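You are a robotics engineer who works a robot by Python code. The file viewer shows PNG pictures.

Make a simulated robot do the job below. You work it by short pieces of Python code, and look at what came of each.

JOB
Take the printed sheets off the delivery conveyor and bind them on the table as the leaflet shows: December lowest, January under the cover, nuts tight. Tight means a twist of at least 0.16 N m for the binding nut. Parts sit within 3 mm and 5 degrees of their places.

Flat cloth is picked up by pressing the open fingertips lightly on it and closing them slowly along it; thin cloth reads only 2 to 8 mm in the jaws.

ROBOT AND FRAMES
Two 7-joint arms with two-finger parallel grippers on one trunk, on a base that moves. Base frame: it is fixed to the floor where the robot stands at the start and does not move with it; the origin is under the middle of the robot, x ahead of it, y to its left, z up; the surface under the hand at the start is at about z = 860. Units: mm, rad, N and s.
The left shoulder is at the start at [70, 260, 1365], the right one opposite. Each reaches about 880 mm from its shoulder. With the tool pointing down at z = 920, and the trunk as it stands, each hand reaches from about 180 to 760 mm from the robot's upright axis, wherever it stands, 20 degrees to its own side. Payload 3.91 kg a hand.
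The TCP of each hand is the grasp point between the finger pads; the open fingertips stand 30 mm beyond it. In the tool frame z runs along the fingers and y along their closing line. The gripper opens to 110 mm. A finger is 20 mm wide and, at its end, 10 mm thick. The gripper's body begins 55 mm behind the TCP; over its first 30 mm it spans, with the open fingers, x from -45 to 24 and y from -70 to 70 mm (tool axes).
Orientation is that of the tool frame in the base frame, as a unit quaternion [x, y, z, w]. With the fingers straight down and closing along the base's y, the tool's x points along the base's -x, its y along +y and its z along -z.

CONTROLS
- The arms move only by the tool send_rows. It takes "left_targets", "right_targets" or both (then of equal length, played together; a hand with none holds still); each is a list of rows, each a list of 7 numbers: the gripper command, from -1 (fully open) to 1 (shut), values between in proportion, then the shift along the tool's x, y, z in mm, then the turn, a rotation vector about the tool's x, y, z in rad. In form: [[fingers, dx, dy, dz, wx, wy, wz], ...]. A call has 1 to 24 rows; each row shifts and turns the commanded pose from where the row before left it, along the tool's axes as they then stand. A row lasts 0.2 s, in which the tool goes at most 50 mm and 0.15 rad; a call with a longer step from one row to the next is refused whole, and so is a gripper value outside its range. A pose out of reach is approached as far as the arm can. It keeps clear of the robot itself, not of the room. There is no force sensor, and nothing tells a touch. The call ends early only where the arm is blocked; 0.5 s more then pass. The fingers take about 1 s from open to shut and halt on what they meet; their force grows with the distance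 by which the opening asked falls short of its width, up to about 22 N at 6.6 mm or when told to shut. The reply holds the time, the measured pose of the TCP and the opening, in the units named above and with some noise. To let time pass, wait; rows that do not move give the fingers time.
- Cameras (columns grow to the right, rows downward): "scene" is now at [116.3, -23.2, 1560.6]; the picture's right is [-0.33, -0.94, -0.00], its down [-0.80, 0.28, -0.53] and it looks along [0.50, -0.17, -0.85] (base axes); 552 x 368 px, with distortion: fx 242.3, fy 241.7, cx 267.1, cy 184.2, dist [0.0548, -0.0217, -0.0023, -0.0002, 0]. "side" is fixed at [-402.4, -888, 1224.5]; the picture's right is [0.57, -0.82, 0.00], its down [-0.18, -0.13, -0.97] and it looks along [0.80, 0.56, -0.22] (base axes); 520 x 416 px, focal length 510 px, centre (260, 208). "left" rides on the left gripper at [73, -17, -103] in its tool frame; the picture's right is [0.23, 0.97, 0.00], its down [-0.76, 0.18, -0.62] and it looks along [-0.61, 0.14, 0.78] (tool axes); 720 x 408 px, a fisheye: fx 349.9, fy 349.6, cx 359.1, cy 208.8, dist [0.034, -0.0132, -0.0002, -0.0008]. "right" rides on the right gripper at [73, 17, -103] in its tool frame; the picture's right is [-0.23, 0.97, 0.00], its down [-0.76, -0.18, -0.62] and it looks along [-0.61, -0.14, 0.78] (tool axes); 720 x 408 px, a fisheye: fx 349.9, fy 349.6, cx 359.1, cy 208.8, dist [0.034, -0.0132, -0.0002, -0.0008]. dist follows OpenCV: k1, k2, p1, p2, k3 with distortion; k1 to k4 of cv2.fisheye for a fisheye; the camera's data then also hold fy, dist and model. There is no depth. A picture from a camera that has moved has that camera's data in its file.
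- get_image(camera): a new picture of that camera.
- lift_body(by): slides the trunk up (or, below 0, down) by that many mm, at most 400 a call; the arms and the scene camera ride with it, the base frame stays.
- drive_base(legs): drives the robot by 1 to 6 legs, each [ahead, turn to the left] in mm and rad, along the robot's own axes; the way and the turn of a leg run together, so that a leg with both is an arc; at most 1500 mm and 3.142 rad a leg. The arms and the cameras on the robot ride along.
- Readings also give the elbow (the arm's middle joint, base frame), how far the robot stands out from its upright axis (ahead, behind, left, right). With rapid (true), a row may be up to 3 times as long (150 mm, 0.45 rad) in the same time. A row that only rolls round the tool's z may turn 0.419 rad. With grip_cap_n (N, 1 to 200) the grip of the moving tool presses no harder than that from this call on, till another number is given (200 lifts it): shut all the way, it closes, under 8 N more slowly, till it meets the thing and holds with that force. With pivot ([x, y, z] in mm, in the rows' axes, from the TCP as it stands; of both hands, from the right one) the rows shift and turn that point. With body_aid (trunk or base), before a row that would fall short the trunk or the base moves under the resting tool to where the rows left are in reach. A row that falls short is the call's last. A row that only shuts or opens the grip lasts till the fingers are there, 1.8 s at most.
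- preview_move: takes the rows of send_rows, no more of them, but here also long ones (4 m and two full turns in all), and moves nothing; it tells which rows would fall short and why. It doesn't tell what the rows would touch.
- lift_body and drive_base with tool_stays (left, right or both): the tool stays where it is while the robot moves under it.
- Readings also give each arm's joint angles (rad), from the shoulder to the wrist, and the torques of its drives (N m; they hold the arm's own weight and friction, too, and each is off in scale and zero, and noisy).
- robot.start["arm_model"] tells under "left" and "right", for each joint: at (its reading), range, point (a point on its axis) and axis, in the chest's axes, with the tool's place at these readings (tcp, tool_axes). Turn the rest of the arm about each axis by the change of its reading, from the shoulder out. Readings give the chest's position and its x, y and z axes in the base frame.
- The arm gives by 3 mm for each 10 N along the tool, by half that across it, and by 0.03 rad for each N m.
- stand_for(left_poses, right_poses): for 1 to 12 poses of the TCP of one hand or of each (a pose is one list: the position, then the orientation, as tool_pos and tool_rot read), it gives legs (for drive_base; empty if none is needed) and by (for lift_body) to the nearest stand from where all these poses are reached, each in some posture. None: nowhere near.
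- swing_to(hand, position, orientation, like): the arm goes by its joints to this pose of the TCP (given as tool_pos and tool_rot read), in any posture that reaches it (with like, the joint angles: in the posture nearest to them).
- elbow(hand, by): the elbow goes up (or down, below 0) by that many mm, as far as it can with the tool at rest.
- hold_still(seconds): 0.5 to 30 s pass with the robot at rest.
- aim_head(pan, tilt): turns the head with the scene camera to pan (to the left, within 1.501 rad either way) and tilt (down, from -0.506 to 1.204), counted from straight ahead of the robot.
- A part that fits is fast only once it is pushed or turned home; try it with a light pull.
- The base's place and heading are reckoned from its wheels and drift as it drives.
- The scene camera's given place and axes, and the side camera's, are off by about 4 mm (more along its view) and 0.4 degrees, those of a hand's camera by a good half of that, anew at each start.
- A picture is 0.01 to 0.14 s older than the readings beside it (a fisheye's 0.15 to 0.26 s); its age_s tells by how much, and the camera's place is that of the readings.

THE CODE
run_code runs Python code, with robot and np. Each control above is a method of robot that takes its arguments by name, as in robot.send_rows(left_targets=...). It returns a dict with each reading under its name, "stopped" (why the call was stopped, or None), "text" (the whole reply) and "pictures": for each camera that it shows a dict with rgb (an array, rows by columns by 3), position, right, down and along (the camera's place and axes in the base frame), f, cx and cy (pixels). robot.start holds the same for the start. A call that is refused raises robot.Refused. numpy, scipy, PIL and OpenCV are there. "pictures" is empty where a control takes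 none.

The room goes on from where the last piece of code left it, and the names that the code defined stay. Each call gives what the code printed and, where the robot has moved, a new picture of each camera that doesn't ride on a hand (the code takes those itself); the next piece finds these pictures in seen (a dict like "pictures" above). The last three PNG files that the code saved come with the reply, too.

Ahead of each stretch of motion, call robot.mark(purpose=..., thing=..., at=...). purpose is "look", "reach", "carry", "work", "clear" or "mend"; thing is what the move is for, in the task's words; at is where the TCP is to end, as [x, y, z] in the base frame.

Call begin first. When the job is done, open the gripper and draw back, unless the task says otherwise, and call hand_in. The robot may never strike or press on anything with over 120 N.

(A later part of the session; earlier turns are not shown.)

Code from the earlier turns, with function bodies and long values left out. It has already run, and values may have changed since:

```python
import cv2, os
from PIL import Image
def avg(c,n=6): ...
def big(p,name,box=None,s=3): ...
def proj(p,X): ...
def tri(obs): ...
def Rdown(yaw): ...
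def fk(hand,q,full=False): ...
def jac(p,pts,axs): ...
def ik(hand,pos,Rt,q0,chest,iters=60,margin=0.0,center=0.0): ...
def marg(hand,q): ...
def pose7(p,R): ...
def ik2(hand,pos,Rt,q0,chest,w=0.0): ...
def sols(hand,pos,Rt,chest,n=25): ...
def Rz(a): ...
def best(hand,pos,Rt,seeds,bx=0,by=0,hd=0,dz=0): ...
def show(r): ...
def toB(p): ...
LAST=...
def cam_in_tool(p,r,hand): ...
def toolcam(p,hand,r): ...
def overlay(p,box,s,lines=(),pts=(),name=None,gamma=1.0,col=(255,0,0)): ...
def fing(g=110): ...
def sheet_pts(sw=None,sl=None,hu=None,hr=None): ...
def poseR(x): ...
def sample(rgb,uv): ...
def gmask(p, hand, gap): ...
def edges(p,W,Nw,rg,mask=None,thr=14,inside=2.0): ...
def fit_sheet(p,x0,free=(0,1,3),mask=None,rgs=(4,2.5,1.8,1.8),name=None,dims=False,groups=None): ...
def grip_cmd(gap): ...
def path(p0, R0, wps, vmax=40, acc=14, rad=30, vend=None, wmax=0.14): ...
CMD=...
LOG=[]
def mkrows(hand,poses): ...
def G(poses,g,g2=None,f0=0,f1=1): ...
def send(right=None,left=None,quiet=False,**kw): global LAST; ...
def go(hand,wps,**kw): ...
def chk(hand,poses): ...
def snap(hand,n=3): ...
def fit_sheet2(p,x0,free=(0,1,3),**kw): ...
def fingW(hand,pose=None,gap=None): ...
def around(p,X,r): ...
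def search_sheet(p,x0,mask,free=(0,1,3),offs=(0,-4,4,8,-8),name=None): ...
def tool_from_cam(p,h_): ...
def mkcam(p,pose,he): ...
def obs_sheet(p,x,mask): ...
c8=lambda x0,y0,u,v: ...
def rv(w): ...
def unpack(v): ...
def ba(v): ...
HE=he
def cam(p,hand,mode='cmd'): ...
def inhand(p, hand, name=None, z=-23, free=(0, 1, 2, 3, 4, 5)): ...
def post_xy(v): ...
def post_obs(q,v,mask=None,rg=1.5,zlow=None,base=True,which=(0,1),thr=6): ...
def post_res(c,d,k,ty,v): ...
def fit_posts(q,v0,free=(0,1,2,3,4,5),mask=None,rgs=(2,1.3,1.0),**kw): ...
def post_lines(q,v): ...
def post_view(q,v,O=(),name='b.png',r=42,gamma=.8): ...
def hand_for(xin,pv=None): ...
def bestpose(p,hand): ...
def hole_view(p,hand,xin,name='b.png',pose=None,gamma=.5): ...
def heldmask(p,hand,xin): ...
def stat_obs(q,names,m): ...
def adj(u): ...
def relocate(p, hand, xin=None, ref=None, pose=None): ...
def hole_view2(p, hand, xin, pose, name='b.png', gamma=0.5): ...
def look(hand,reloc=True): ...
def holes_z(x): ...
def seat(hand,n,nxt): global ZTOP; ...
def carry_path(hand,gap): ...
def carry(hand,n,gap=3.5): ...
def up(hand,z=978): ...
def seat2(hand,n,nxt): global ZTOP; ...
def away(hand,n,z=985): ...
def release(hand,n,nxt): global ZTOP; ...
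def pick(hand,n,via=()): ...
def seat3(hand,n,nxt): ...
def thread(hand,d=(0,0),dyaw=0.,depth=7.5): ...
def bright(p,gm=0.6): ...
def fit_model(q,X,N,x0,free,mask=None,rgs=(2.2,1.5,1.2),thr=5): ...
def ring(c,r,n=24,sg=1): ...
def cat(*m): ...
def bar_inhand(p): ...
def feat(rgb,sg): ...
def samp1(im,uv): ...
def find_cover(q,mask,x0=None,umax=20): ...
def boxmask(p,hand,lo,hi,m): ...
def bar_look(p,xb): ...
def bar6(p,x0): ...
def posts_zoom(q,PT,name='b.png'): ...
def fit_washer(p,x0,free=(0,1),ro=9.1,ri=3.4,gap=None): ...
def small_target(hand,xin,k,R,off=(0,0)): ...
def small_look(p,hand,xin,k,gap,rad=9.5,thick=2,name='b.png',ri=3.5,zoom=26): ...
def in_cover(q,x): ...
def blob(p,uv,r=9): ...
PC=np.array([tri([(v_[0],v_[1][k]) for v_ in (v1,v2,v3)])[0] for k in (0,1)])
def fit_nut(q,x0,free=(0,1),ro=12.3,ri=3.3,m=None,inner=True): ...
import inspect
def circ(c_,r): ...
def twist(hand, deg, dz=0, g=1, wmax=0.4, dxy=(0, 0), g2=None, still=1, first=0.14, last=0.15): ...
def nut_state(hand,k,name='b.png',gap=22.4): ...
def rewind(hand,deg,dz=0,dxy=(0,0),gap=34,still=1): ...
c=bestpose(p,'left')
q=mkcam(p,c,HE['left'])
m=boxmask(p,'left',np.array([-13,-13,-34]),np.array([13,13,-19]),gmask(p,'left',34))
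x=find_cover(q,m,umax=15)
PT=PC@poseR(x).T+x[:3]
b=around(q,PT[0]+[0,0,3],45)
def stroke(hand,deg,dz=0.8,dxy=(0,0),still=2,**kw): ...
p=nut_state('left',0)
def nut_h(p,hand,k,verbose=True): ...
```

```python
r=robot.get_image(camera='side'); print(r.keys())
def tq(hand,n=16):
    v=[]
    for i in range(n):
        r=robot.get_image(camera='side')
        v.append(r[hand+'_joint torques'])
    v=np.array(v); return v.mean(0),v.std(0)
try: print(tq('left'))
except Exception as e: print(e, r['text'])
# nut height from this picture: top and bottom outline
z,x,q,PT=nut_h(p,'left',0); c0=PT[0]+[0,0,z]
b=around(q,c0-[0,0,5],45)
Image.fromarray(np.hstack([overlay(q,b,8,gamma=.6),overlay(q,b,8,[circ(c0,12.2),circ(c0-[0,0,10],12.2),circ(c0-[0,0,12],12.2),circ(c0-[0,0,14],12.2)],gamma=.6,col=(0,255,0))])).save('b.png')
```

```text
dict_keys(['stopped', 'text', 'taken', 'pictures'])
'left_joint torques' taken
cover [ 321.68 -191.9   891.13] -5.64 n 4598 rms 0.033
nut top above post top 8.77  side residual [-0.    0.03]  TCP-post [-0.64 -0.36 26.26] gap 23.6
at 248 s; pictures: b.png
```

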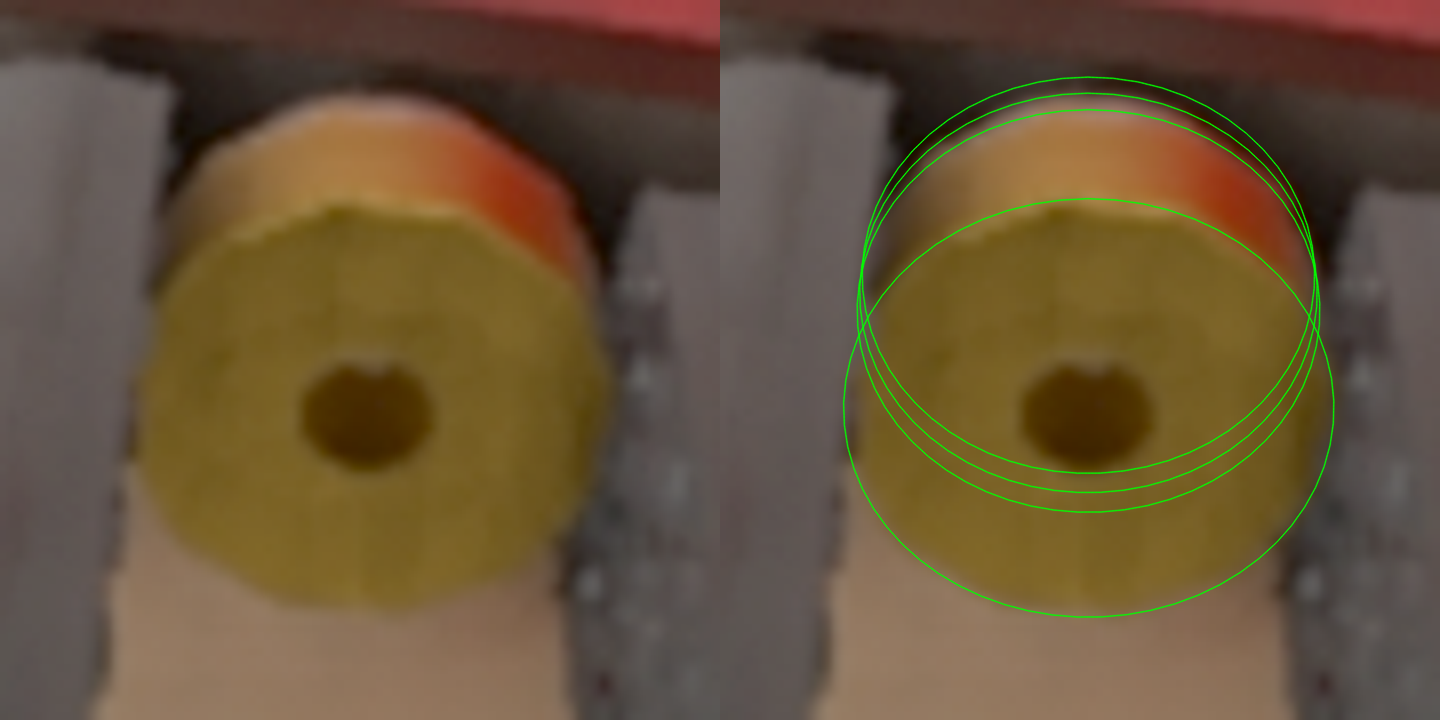

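```python
def cycle(hand,k,deg=300,back=300,dz=0.8,upz=0.3,dxy=(0,0)):
    send(**{hand:rewind(hand,back,dz=-upz,still=0,dxy=dxy)},quiet=True); t0=LAST[hand+'_joint torques'][6]
    send(**{hand:stroke(hand,deg,dz=dz,still=1)})
    p=snap(hand,4); z,x,q,PT=nut_h(p,hand,k); print('   wrist torque open/closed',t0,LAST[hand+'_joint torques'][6]); return z,p,q,PT
for i in range(3):
    z,p,q,PT=cycle('left',0)
    if abs(LAST['left_joint torques'][6]+0.26)>0.15: break
b=around(q,PT[0]+[0,0,z-5],60); overlay(q,b,7,name='b.png',gamma=.6)
big(avg('side',6),'c.png',(150,205,235,275),12)
```

```text
left t=256.0 pos [ 359.9 -156.4  937.9] err [ 0.54  0.22 -0.1 ] rot(mrad) [-0.52 -5.98 -1.72] gap 23.8 q [ 1.77 -0.23 -2.13  1.81 -0.94  0.05 -2.57] chest z 1286.1
cover [ 319.59 -191.86  891.34] -7.67 n 4425 rms 0.032
nut top above post top 7.72  side residual [ 0.   -0.01]  TCP-post [-0.39 -0.43 25.95] gap 23.8
   wrist torque open/closed -0.24 -0.25
left t=263.5 pos [ 358.7 -156.1  937. ] err [-0.66  0.52 -0.5 ] rot(mrad) [-0.17 -1.99  2.27] gap 22.3 q [ 1.79 -0.24 -2.15  1.81 -0.91  0.06 -2.56] chest z 1283.5
cover [ 317.79 -189.75  891.17] -9.72 n 4278 rms 0.032
nut top above post top 6.75  side residual [ 0.01 -0.08]  TCP-post [ 0.   -0.52 25.3 ] gap 22.3
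   wrist torque open/closed -0.14 -0.26
left t=271.1 pos [ 359.1 -155.6  936. ] err [-0.26  1.02 -1.  ] rot(mrad) [4.16 1.64 2.27] gap 23.9 q [ 1.76 -0.24 -2.15  1.8  -0.93  0.05 -2.58] chest z 1292.2
cover [ 319.82 -189.81  890.95] -8.38 n 4539 rms 0.032
nut top above post top 6.40  side residual [ 0.   -0.19]  TCP-post [-1.53 -0.57 24.92] gap 23.9
   wrist torque open/closed -0.2 -0.29
at 271 s; pictures: scene, side, b.png, c.png
```

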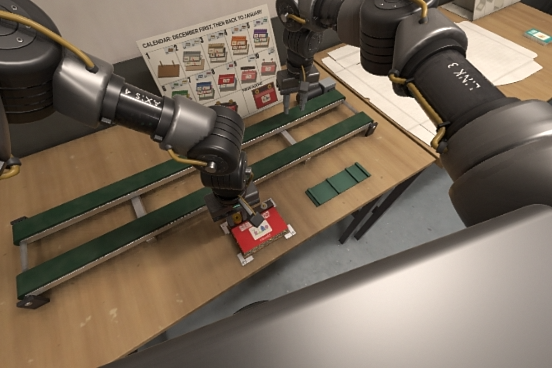

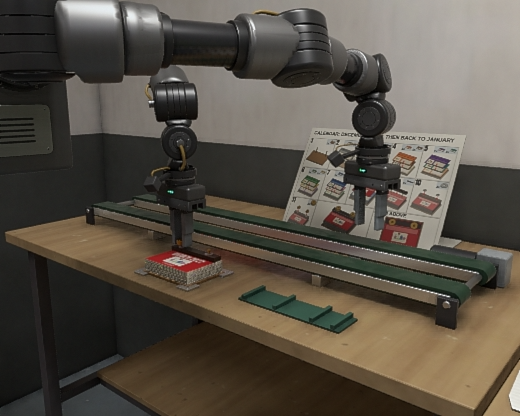

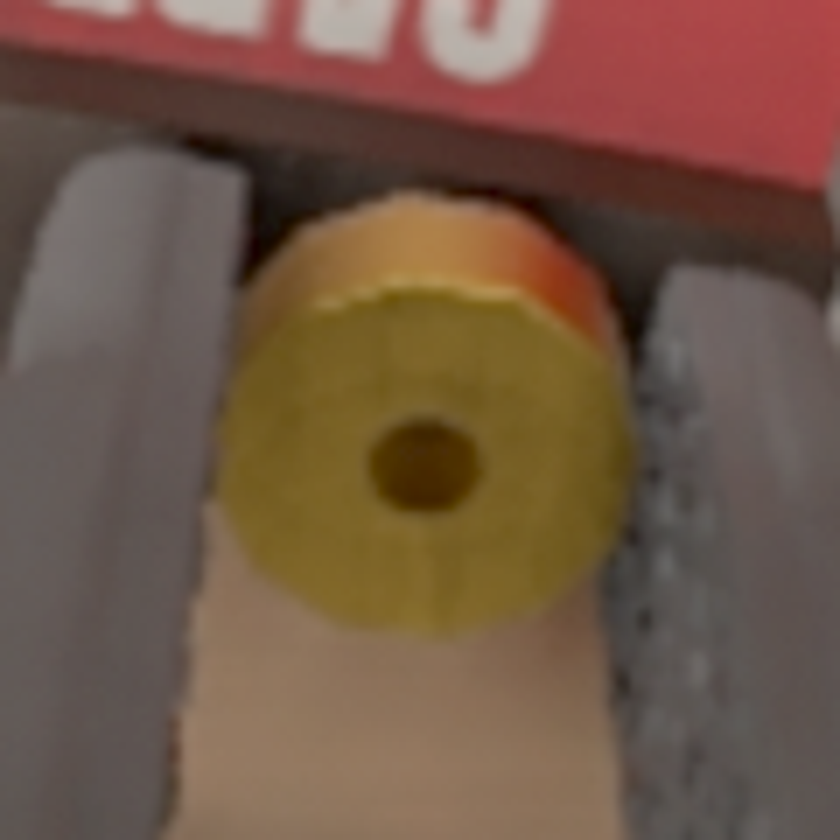

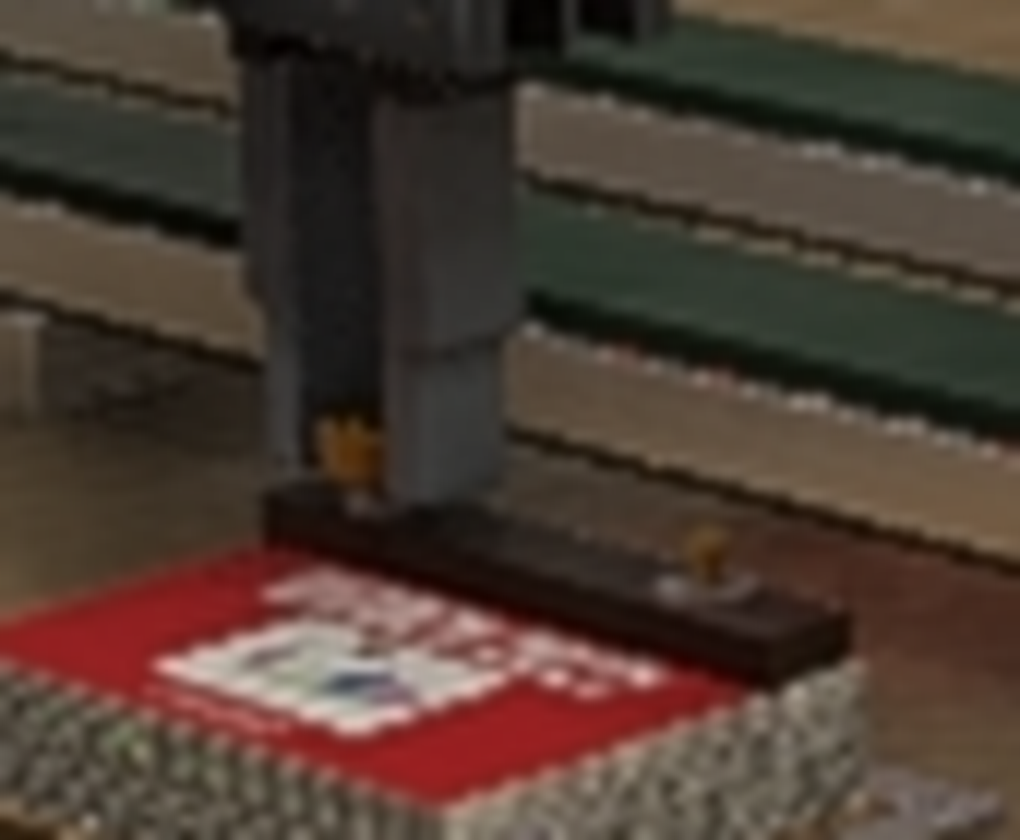

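```python
def cycle(hand,k,deg=300,back=300,dz=0.8,upz=0.3,dxy=(0,0),still=2):
    send(**{hand:rewind(hand,back,dz=-upz,still=1,dxy=dxy)},quiet=True); t0=LAST[hand+'_joint torques'][6]
    send(**{hand:stroke(hand,deg,dz=dz,still=still)})
    p=snap(hand,4); z,x,q,PT=nut_h(p,hand,k); print('   wrist torque open/closed',t0,LAST[hand+'_joint torques'][6]); return z,p,q,PT
for i in range(2):
    z,p,q,PT=cycle('left',0,upz=0.4)
    if abs(LAST['left_joint torques'][6]+0.26)>0.15: break
b=around(q,PT[0]+[0,0,z-5],60); overlay(q,b,7,name='b.png',gamma=.6)
big(avg('side',6),'c.png',(150,205,235,275),12)
```

```text
left t=279.1 pos [ 358.1 -156.   936.3] err [-1.26  0.62 -0.3 ] rot(mrad) [-1.82  2.17  2.27] gap 24.0 q [ 1.75 -0.23 -2.14  1.8  -0.93  0.04 -2.58] chest z 1292.7
cover [ 320.94 -192.28  890.93] -5.39 n 4682 rms 0.032
nut top above post top 7.23  side residual [ 0.   -0.28]  TCP-post [-1.27 -0.35 24.54] gap 24.0
   wrist torque open/closed -0.24 -0.26
left t=287.8 pos [ 359.  -155.   936.1] err [-0.36  1.62 -0.1 ] rot(mrad) [0.52 5.98 2.27] gap 24.0 q [ 1.77 -0.23 -2.15  1.8  -0.92  0.06 -2.58] chest z 1287.1
cover [ 321.26 -192.23  891.33] -5.17 n 4678 rms 0.032
nut top above post top 6.63  side residual [ 0.02 -0.28]  TCP-post [-0.93 -0.47 23.81] gap 24.0
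   wrist torque open/closed -0.25 -0.2
at 288 s; pictures: scene, side, b.png, c.png
```

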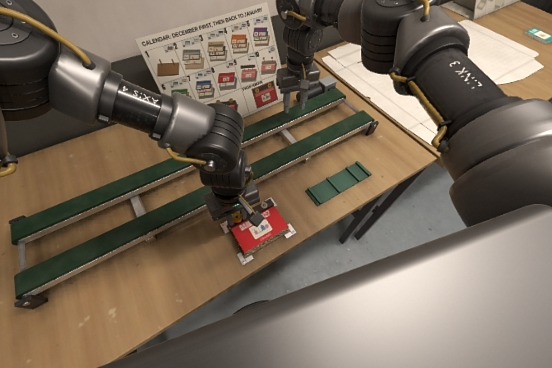

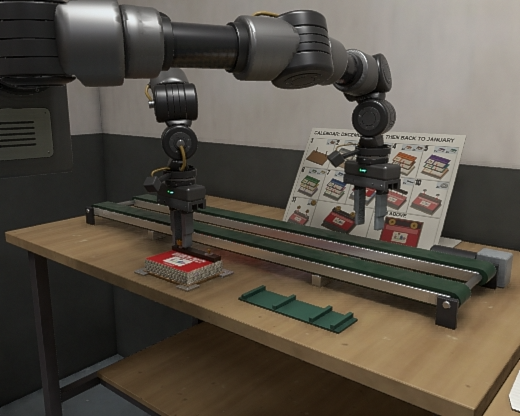

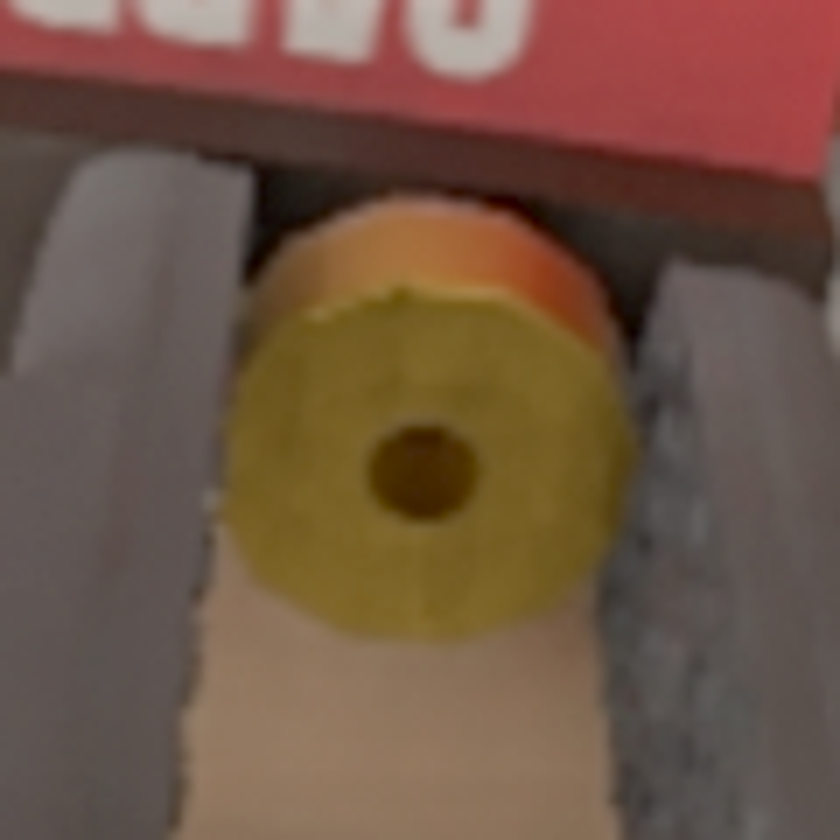

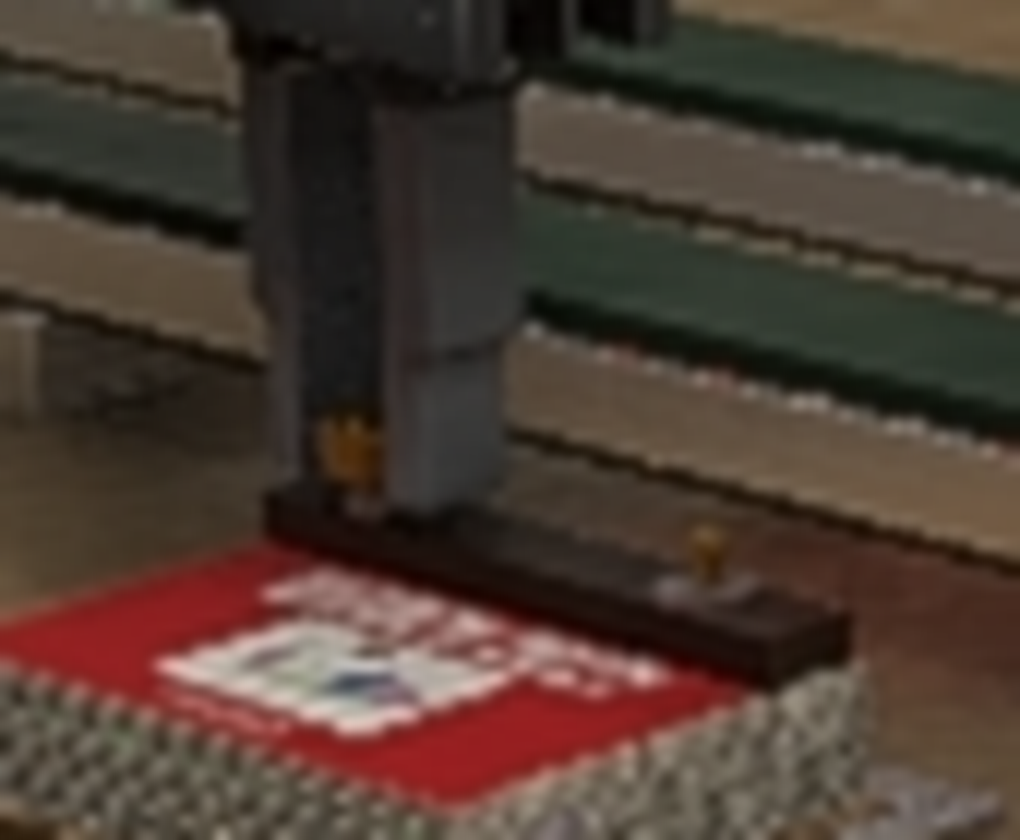

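```python
PP=[pp for hand_,pp in LOG[-8:]]
tiles=[]
for pp in PP:
    q=mkcam(pp,(np.zeros(3),Rdown(-90)),HE['left'])
    im=pp['rgb'].astype(np.float32)[118:198,318:398]
    im=cv2.resize(im,None,fx=5,fy=5,interpolation=cv2.INTER_CUBIC); im=np.clip(im/170,0,1)**0.7*255
    tiles.append(im.astype(np.uint8))
Image.fromarray(np.vstack([np.hstack(tiles[:4]),np.hstack(tiles[4:])])).save('a.png')
tiles=[]
for pp in PP:
    g=pp['rgb'].astype(np.float32)[135:195,328:388].mean(2); mu=np.median(g[15:45,15:45])
    im=cv2.resize(g,None,fx=6.5,fy=6.5,interpolation=cv2.INTER_CUBIC); im=np.clip((im-mu)*10+128,0,255)
    tiles.append(im.astype(np.uint8))
Image.fromarray(np.vstack([np.hstack(tiles[:4]),np.hstack(tiles[4:])])).save('b.png')
print([pp['gap'] for pp in PP])
```

```text
[22.3, 34.2, 23.6, 23.8, 22.3, 23.9, 24.0, 24.0]
at 288 s; pictures: a.png, b.png
```

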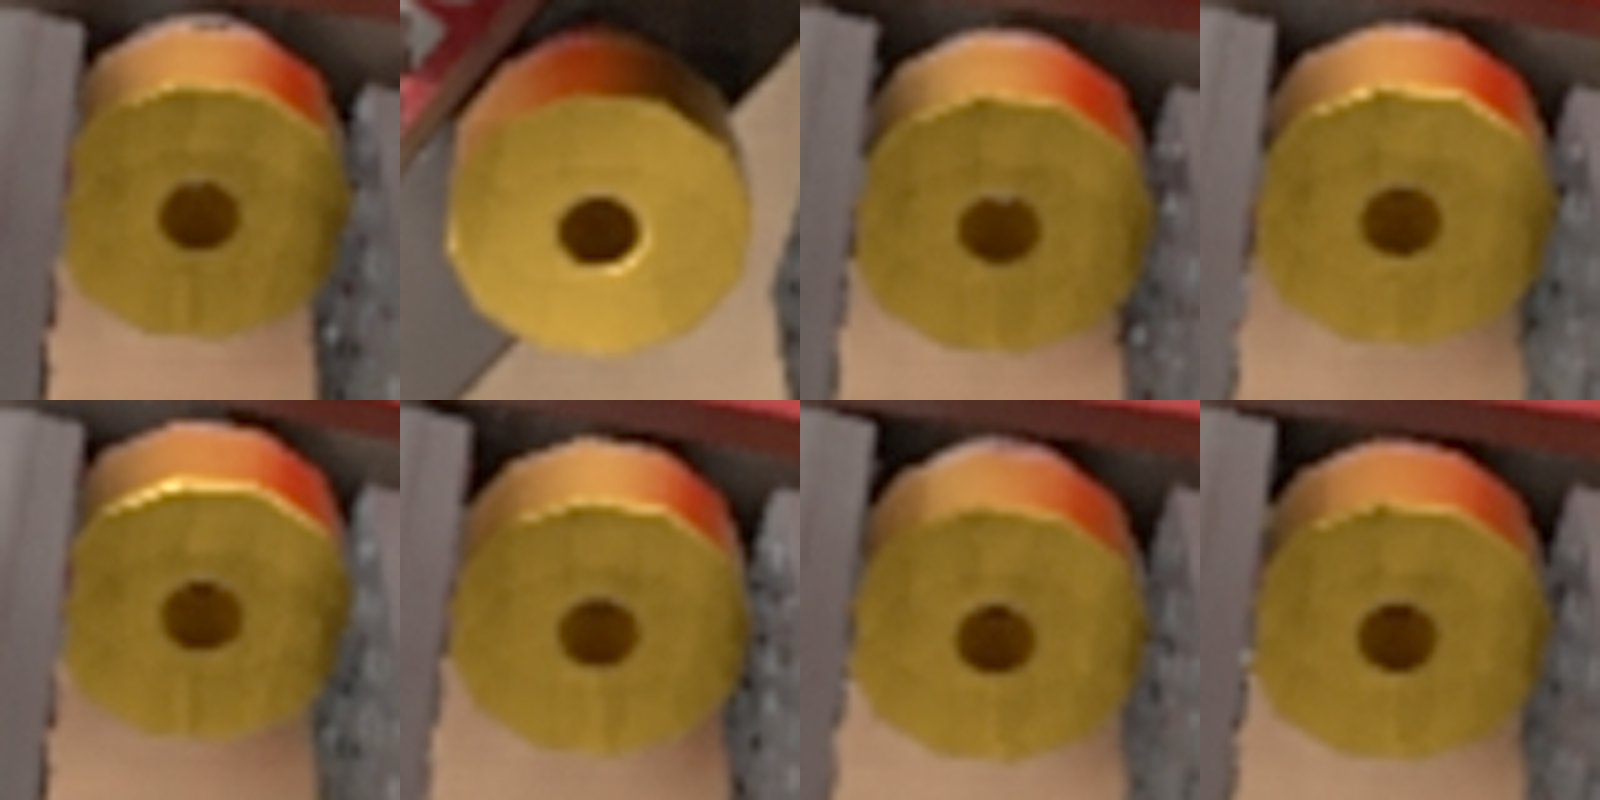

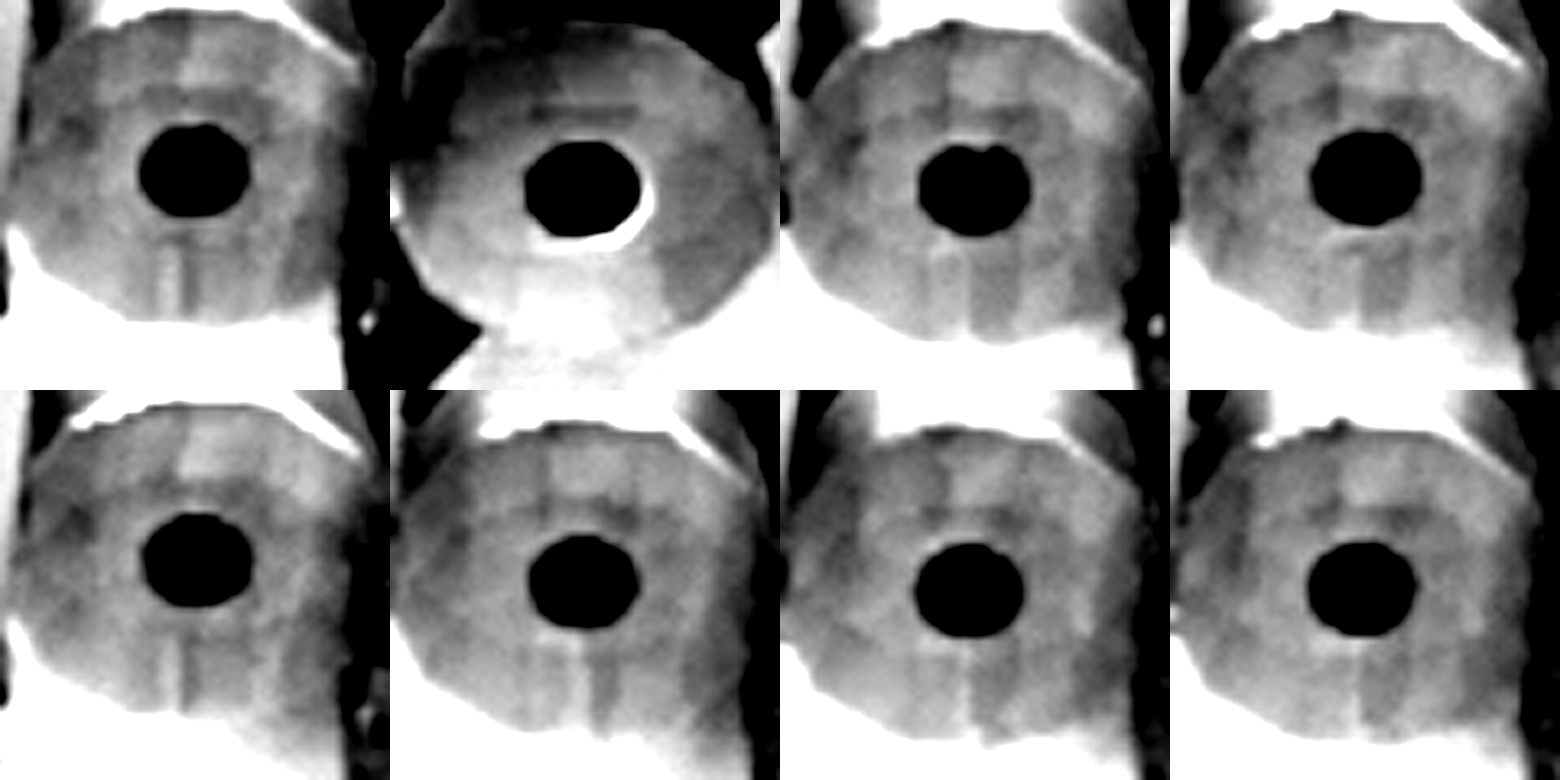

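```python
def gon(r,n=12,per=4):
    X=[];N=[]
    for i in range(n):
        t_=2*np.pi*i/n; nn=np.array([np.cos(t_),np.sin(t_),0]); tt=np.array([-np.sin(t_),np.cos(t_),0])
        for u in np.linspace(-.7,.7,per): X.append(r*nn+u*r*np.tan(np.pi/n)*tt); N.append(nn)
    return np.array(X),np.array(N)
def nut_fit(pp,hand,r=11.85):
    q=mkcam(pp,(np.zeros(3),Rdown(-90)),HE[hand]); x0=fit_nut(q,np.array([-.4,.4,-18.5,0,0,0]),free=(0,1),ro=12.1,ri=3.4)[0]
    X,N=gon(r); best_=None
    for ph in np.radians([0,7.5,15,22.5]):
        x=x0.copy(); x[3]=ph; f=fit_model(q,X,N,x,(0,1,2,3),None,rgs=(1.2,0.9),thr=8)
        if best_ is None or f[2]<best_[2]: best_=f
    return best_,q
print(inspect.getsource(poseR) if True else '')
for pp in PP:
    f,q=nut_fit(pp,'left'); print(np.round(f[0][:3],2),'phase',round(np.degrees(f[0][3])%30,1),f[1:],pp['gap'])
tiles=[]
for pp in PP:
    g=pp['rgb'].astype(np.float32)[148:178,343:373]
    im=cv2.resize(g,None,fx=13,fy=13,interpolation=cv2.INTER_CUBIC); im=np.clip(im*3.5,0,255)
    tiles.append(im.astype(np.uint8))
Image.fromarray(np.vstack([np.hstack(tiles[:4]),np.hstack(tiles[4:])])).save('b.png')
```

```text
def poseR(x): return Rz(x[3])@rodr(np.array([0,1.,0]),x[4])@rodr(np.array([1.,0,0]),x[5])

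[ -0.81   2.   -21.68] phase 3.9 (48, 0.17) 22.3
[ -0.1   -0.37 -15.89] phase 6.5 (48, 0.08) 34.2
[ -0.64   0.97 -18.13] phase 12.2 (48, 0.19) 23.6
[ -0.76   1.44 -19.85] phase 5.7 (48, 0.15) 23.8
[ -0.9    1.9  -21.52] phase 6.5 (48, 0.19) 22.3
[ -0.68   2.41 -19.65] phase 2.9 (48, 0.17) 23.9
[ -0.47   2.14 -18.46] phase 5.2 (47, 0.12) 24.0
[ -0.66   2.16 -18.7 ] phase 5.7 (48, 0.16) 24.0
at 288 s; pictures: b.png
```

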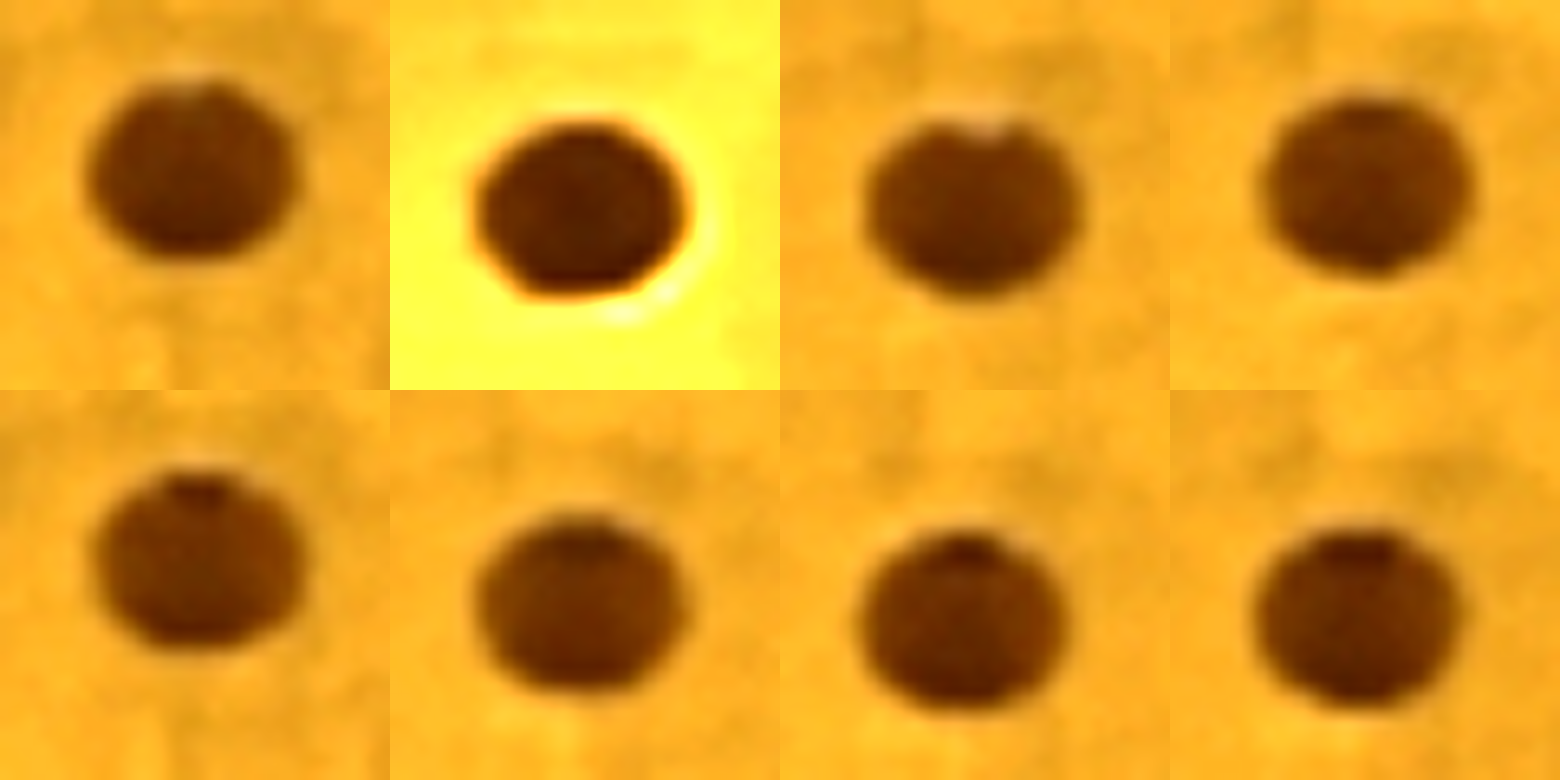

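```python
def unroll(pp,hand,z=None,n=360):
    q=mkcam(pp,(np.zeros(3),Rdown(-90)),HE[hand]); z=-18 if z is None else z
    x0=fit_nut(q,np.array([-.4,.4,z,0,0,0]),free=(0,1),ro=12.1,ri=3.3)[0]
    t_=np.radians(np.arange(n)); rr=np.arange(10,14.5,0.02)
    W=np.stack([x0[0]+rr[:,None]*np.cos(t_),x0[1]+rr[:,None]*np.sin(t_),z+0*rr[:,None]*t_],-1).reshape(-1,3)
    uv=proj(q,W).reshape(len(rr),n,2).astype(np.float32)
    im=cv2.remap(pp['rgb'].astype(np.float32),uv[...,0],uv[...,1],cv2.INTER_CUBIC)
    return cv2.resize(np.clip(im/170,0,1)**.7*255,(1440,130))[::-1].astype(np.uint8)
rows=[unroll(pp,'left') for pp in PP]
im=np.vstack(rows).copy()
for t_ in range(0,360,30): im[:,t_*4:t_*4+1][::4]=255
Image.fromarray(im).save('a.png')
```

```text
at 288 s; pictures: a.png
```

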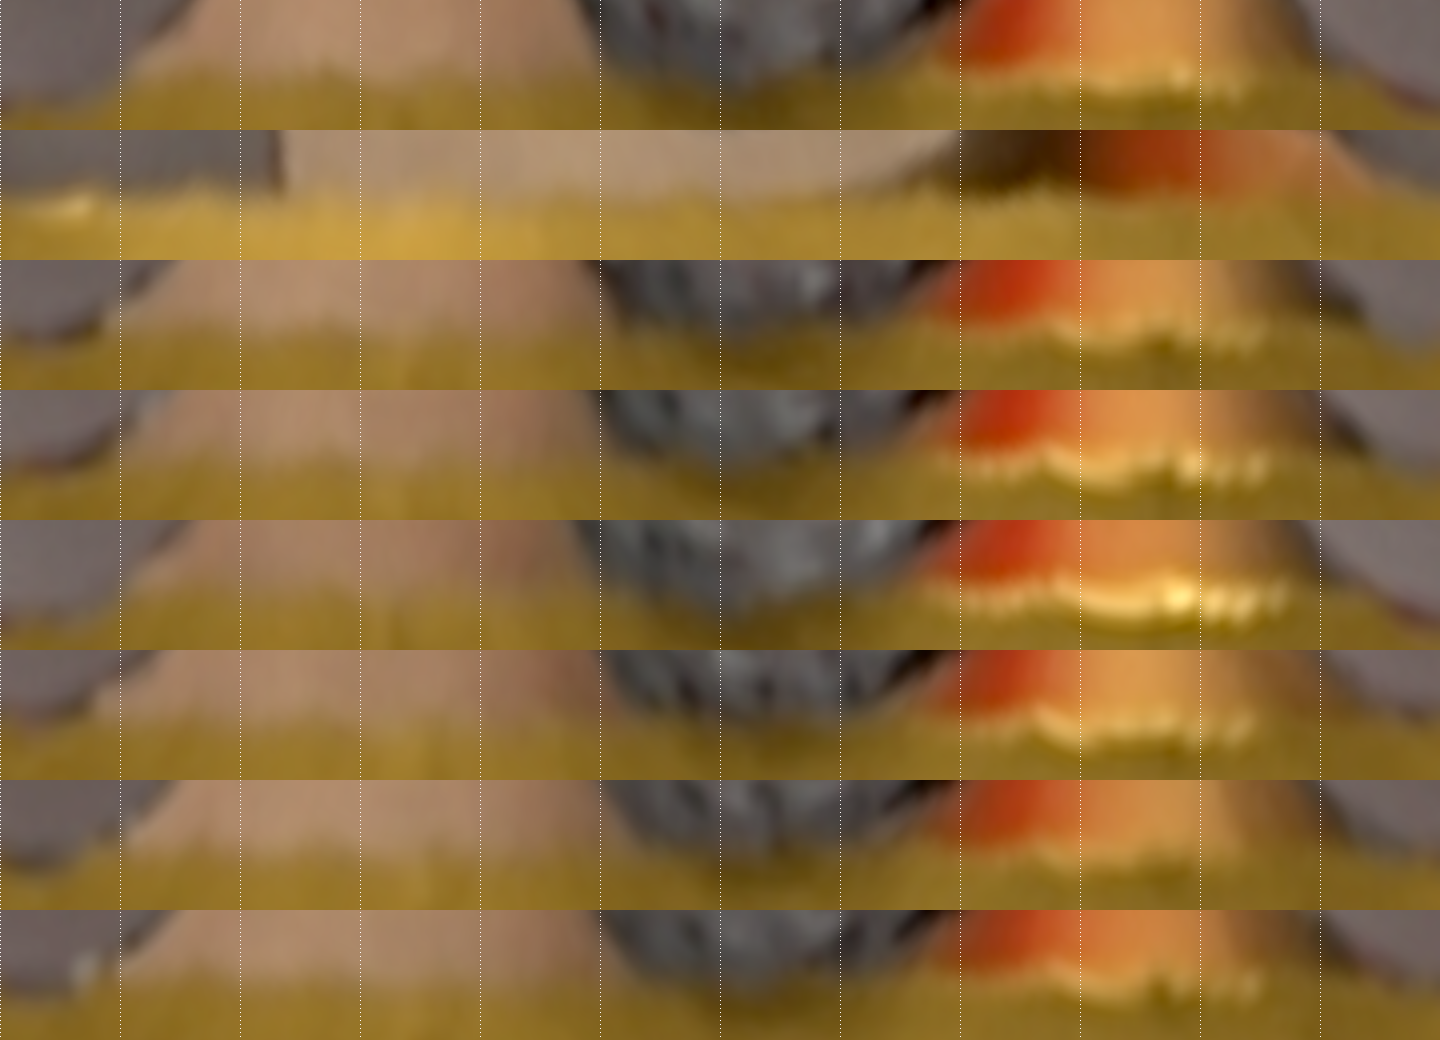

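```python
ps=twist('left',15,still=0)
send(left=G(ps,1)); print(LAST['left_joint torques'], LAST['left_tool_rot'])
p=snap('left',6); z,x,q,PT=nut_h(p,'left',0)
rows=[unroll(pp,'left') for pp in (PP[-2],PP[-1],p)]
im=np.vstack(rows).copy()
for t_ in range(0,360,30): im[:,t_*4:t_*4+1][::4]=255
Image.fromarray(im).save('a.png')
b=around(q,PT[0]+[0,0,z-5],60); overlay(q,b,7,name='b.png',gamma=.6)
```

```text
left t=288.6 pos [ 358.9 -156.4  934.9] err [-0.46  0.22 -1.3 ] rot(mrad) [3.25 5.43 0.73] gap 22.5 q [ 1.79 -0.25 -2.18  1.81 -0.88  0.07 -2.83] chest z 1287.1
[20.65, 2.9, 6.39, 0.38, 0.03, 0.1, -0.24] [0.216, 0.976, 0.001, -0.003]
cover [ 319.56 -191.84  890.  ] -7.63 n 5162 rms 0.032
nut top above post top 7.06  side residual [-0.02 -0.09]  TCP-post [-0.68 -0.35 24.53] gap 22.5
at 289 s; pictures: scene, side, a.png, b.png
```

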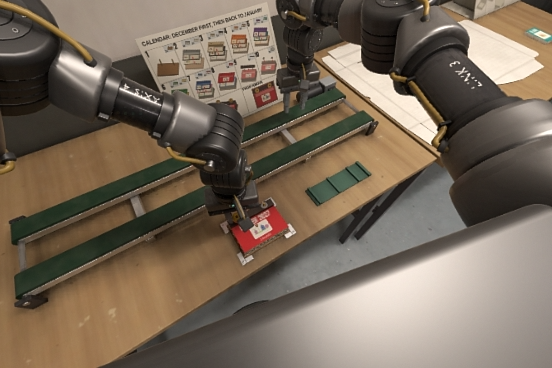

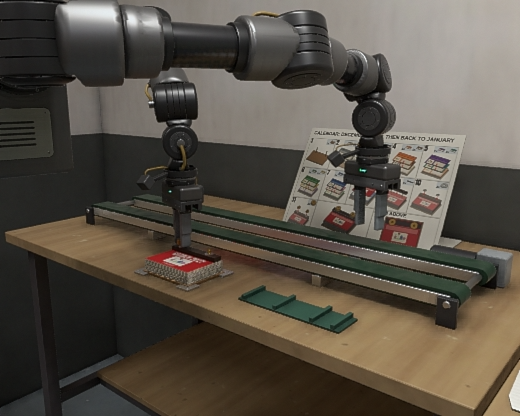

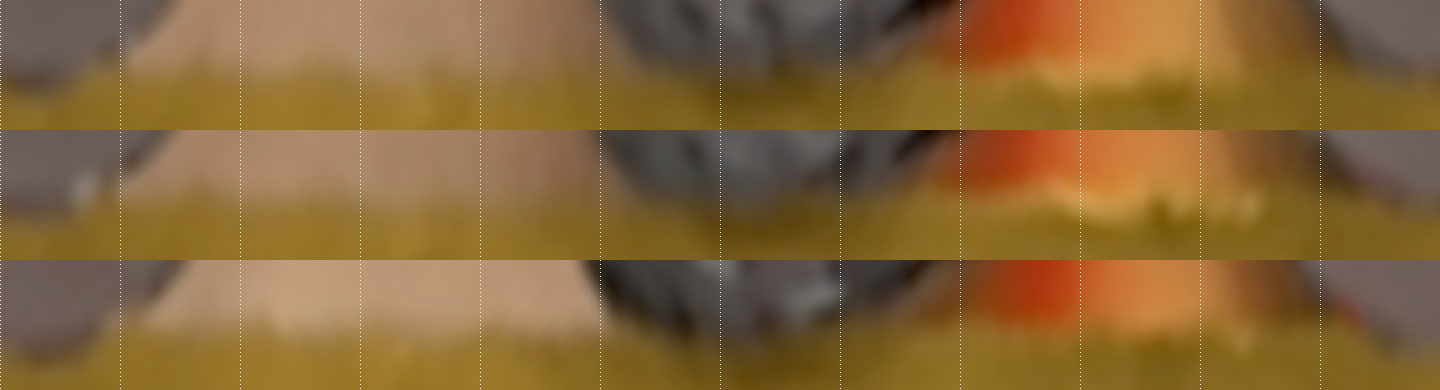

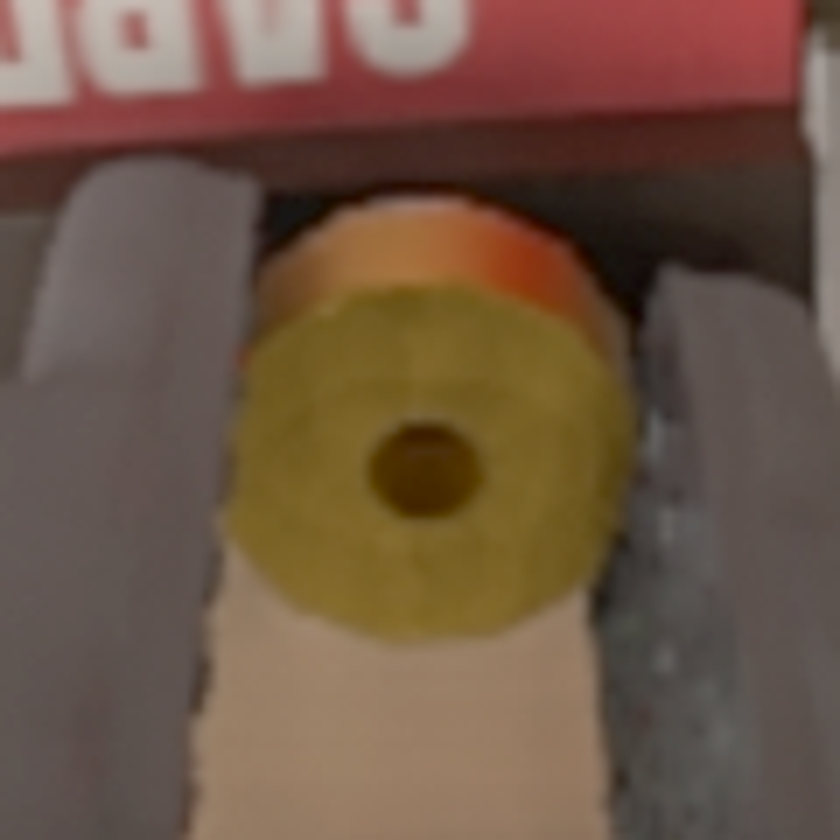

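```python
s=avg('side',16); P2=PC@poseR(x).T+x[:3]; print(P2)
box=(168,228,216,260); S=28
L=[]
for k in (0,1):
    L+= [circ(P2[k]-[0,0,8.7],9.5)]
L+=[circ(P2[1],3)]
c0=P2[0]+[0,0,7]; L+=[circ(c0,12.2),circ(c0-[0,0,12],12.2)]
A=overlay(s,box,S,gamma=.6); B=overlay(s,box,S,L,gamma=.6,col=(0,255,0))
Image.fromarray(A).save('a.png'); Image.fromarray(B).save('b.png')
pr=avg('right',6); big(bright(pr,.7) if False else pr,'c.png',(0,0,720,408),2)
```

```text
[[ 359.31 -156.34  910.81]
 [ 348.38 -235.81  910.61]]
at 289 s; pictures: a.png, b.png, c.png
```

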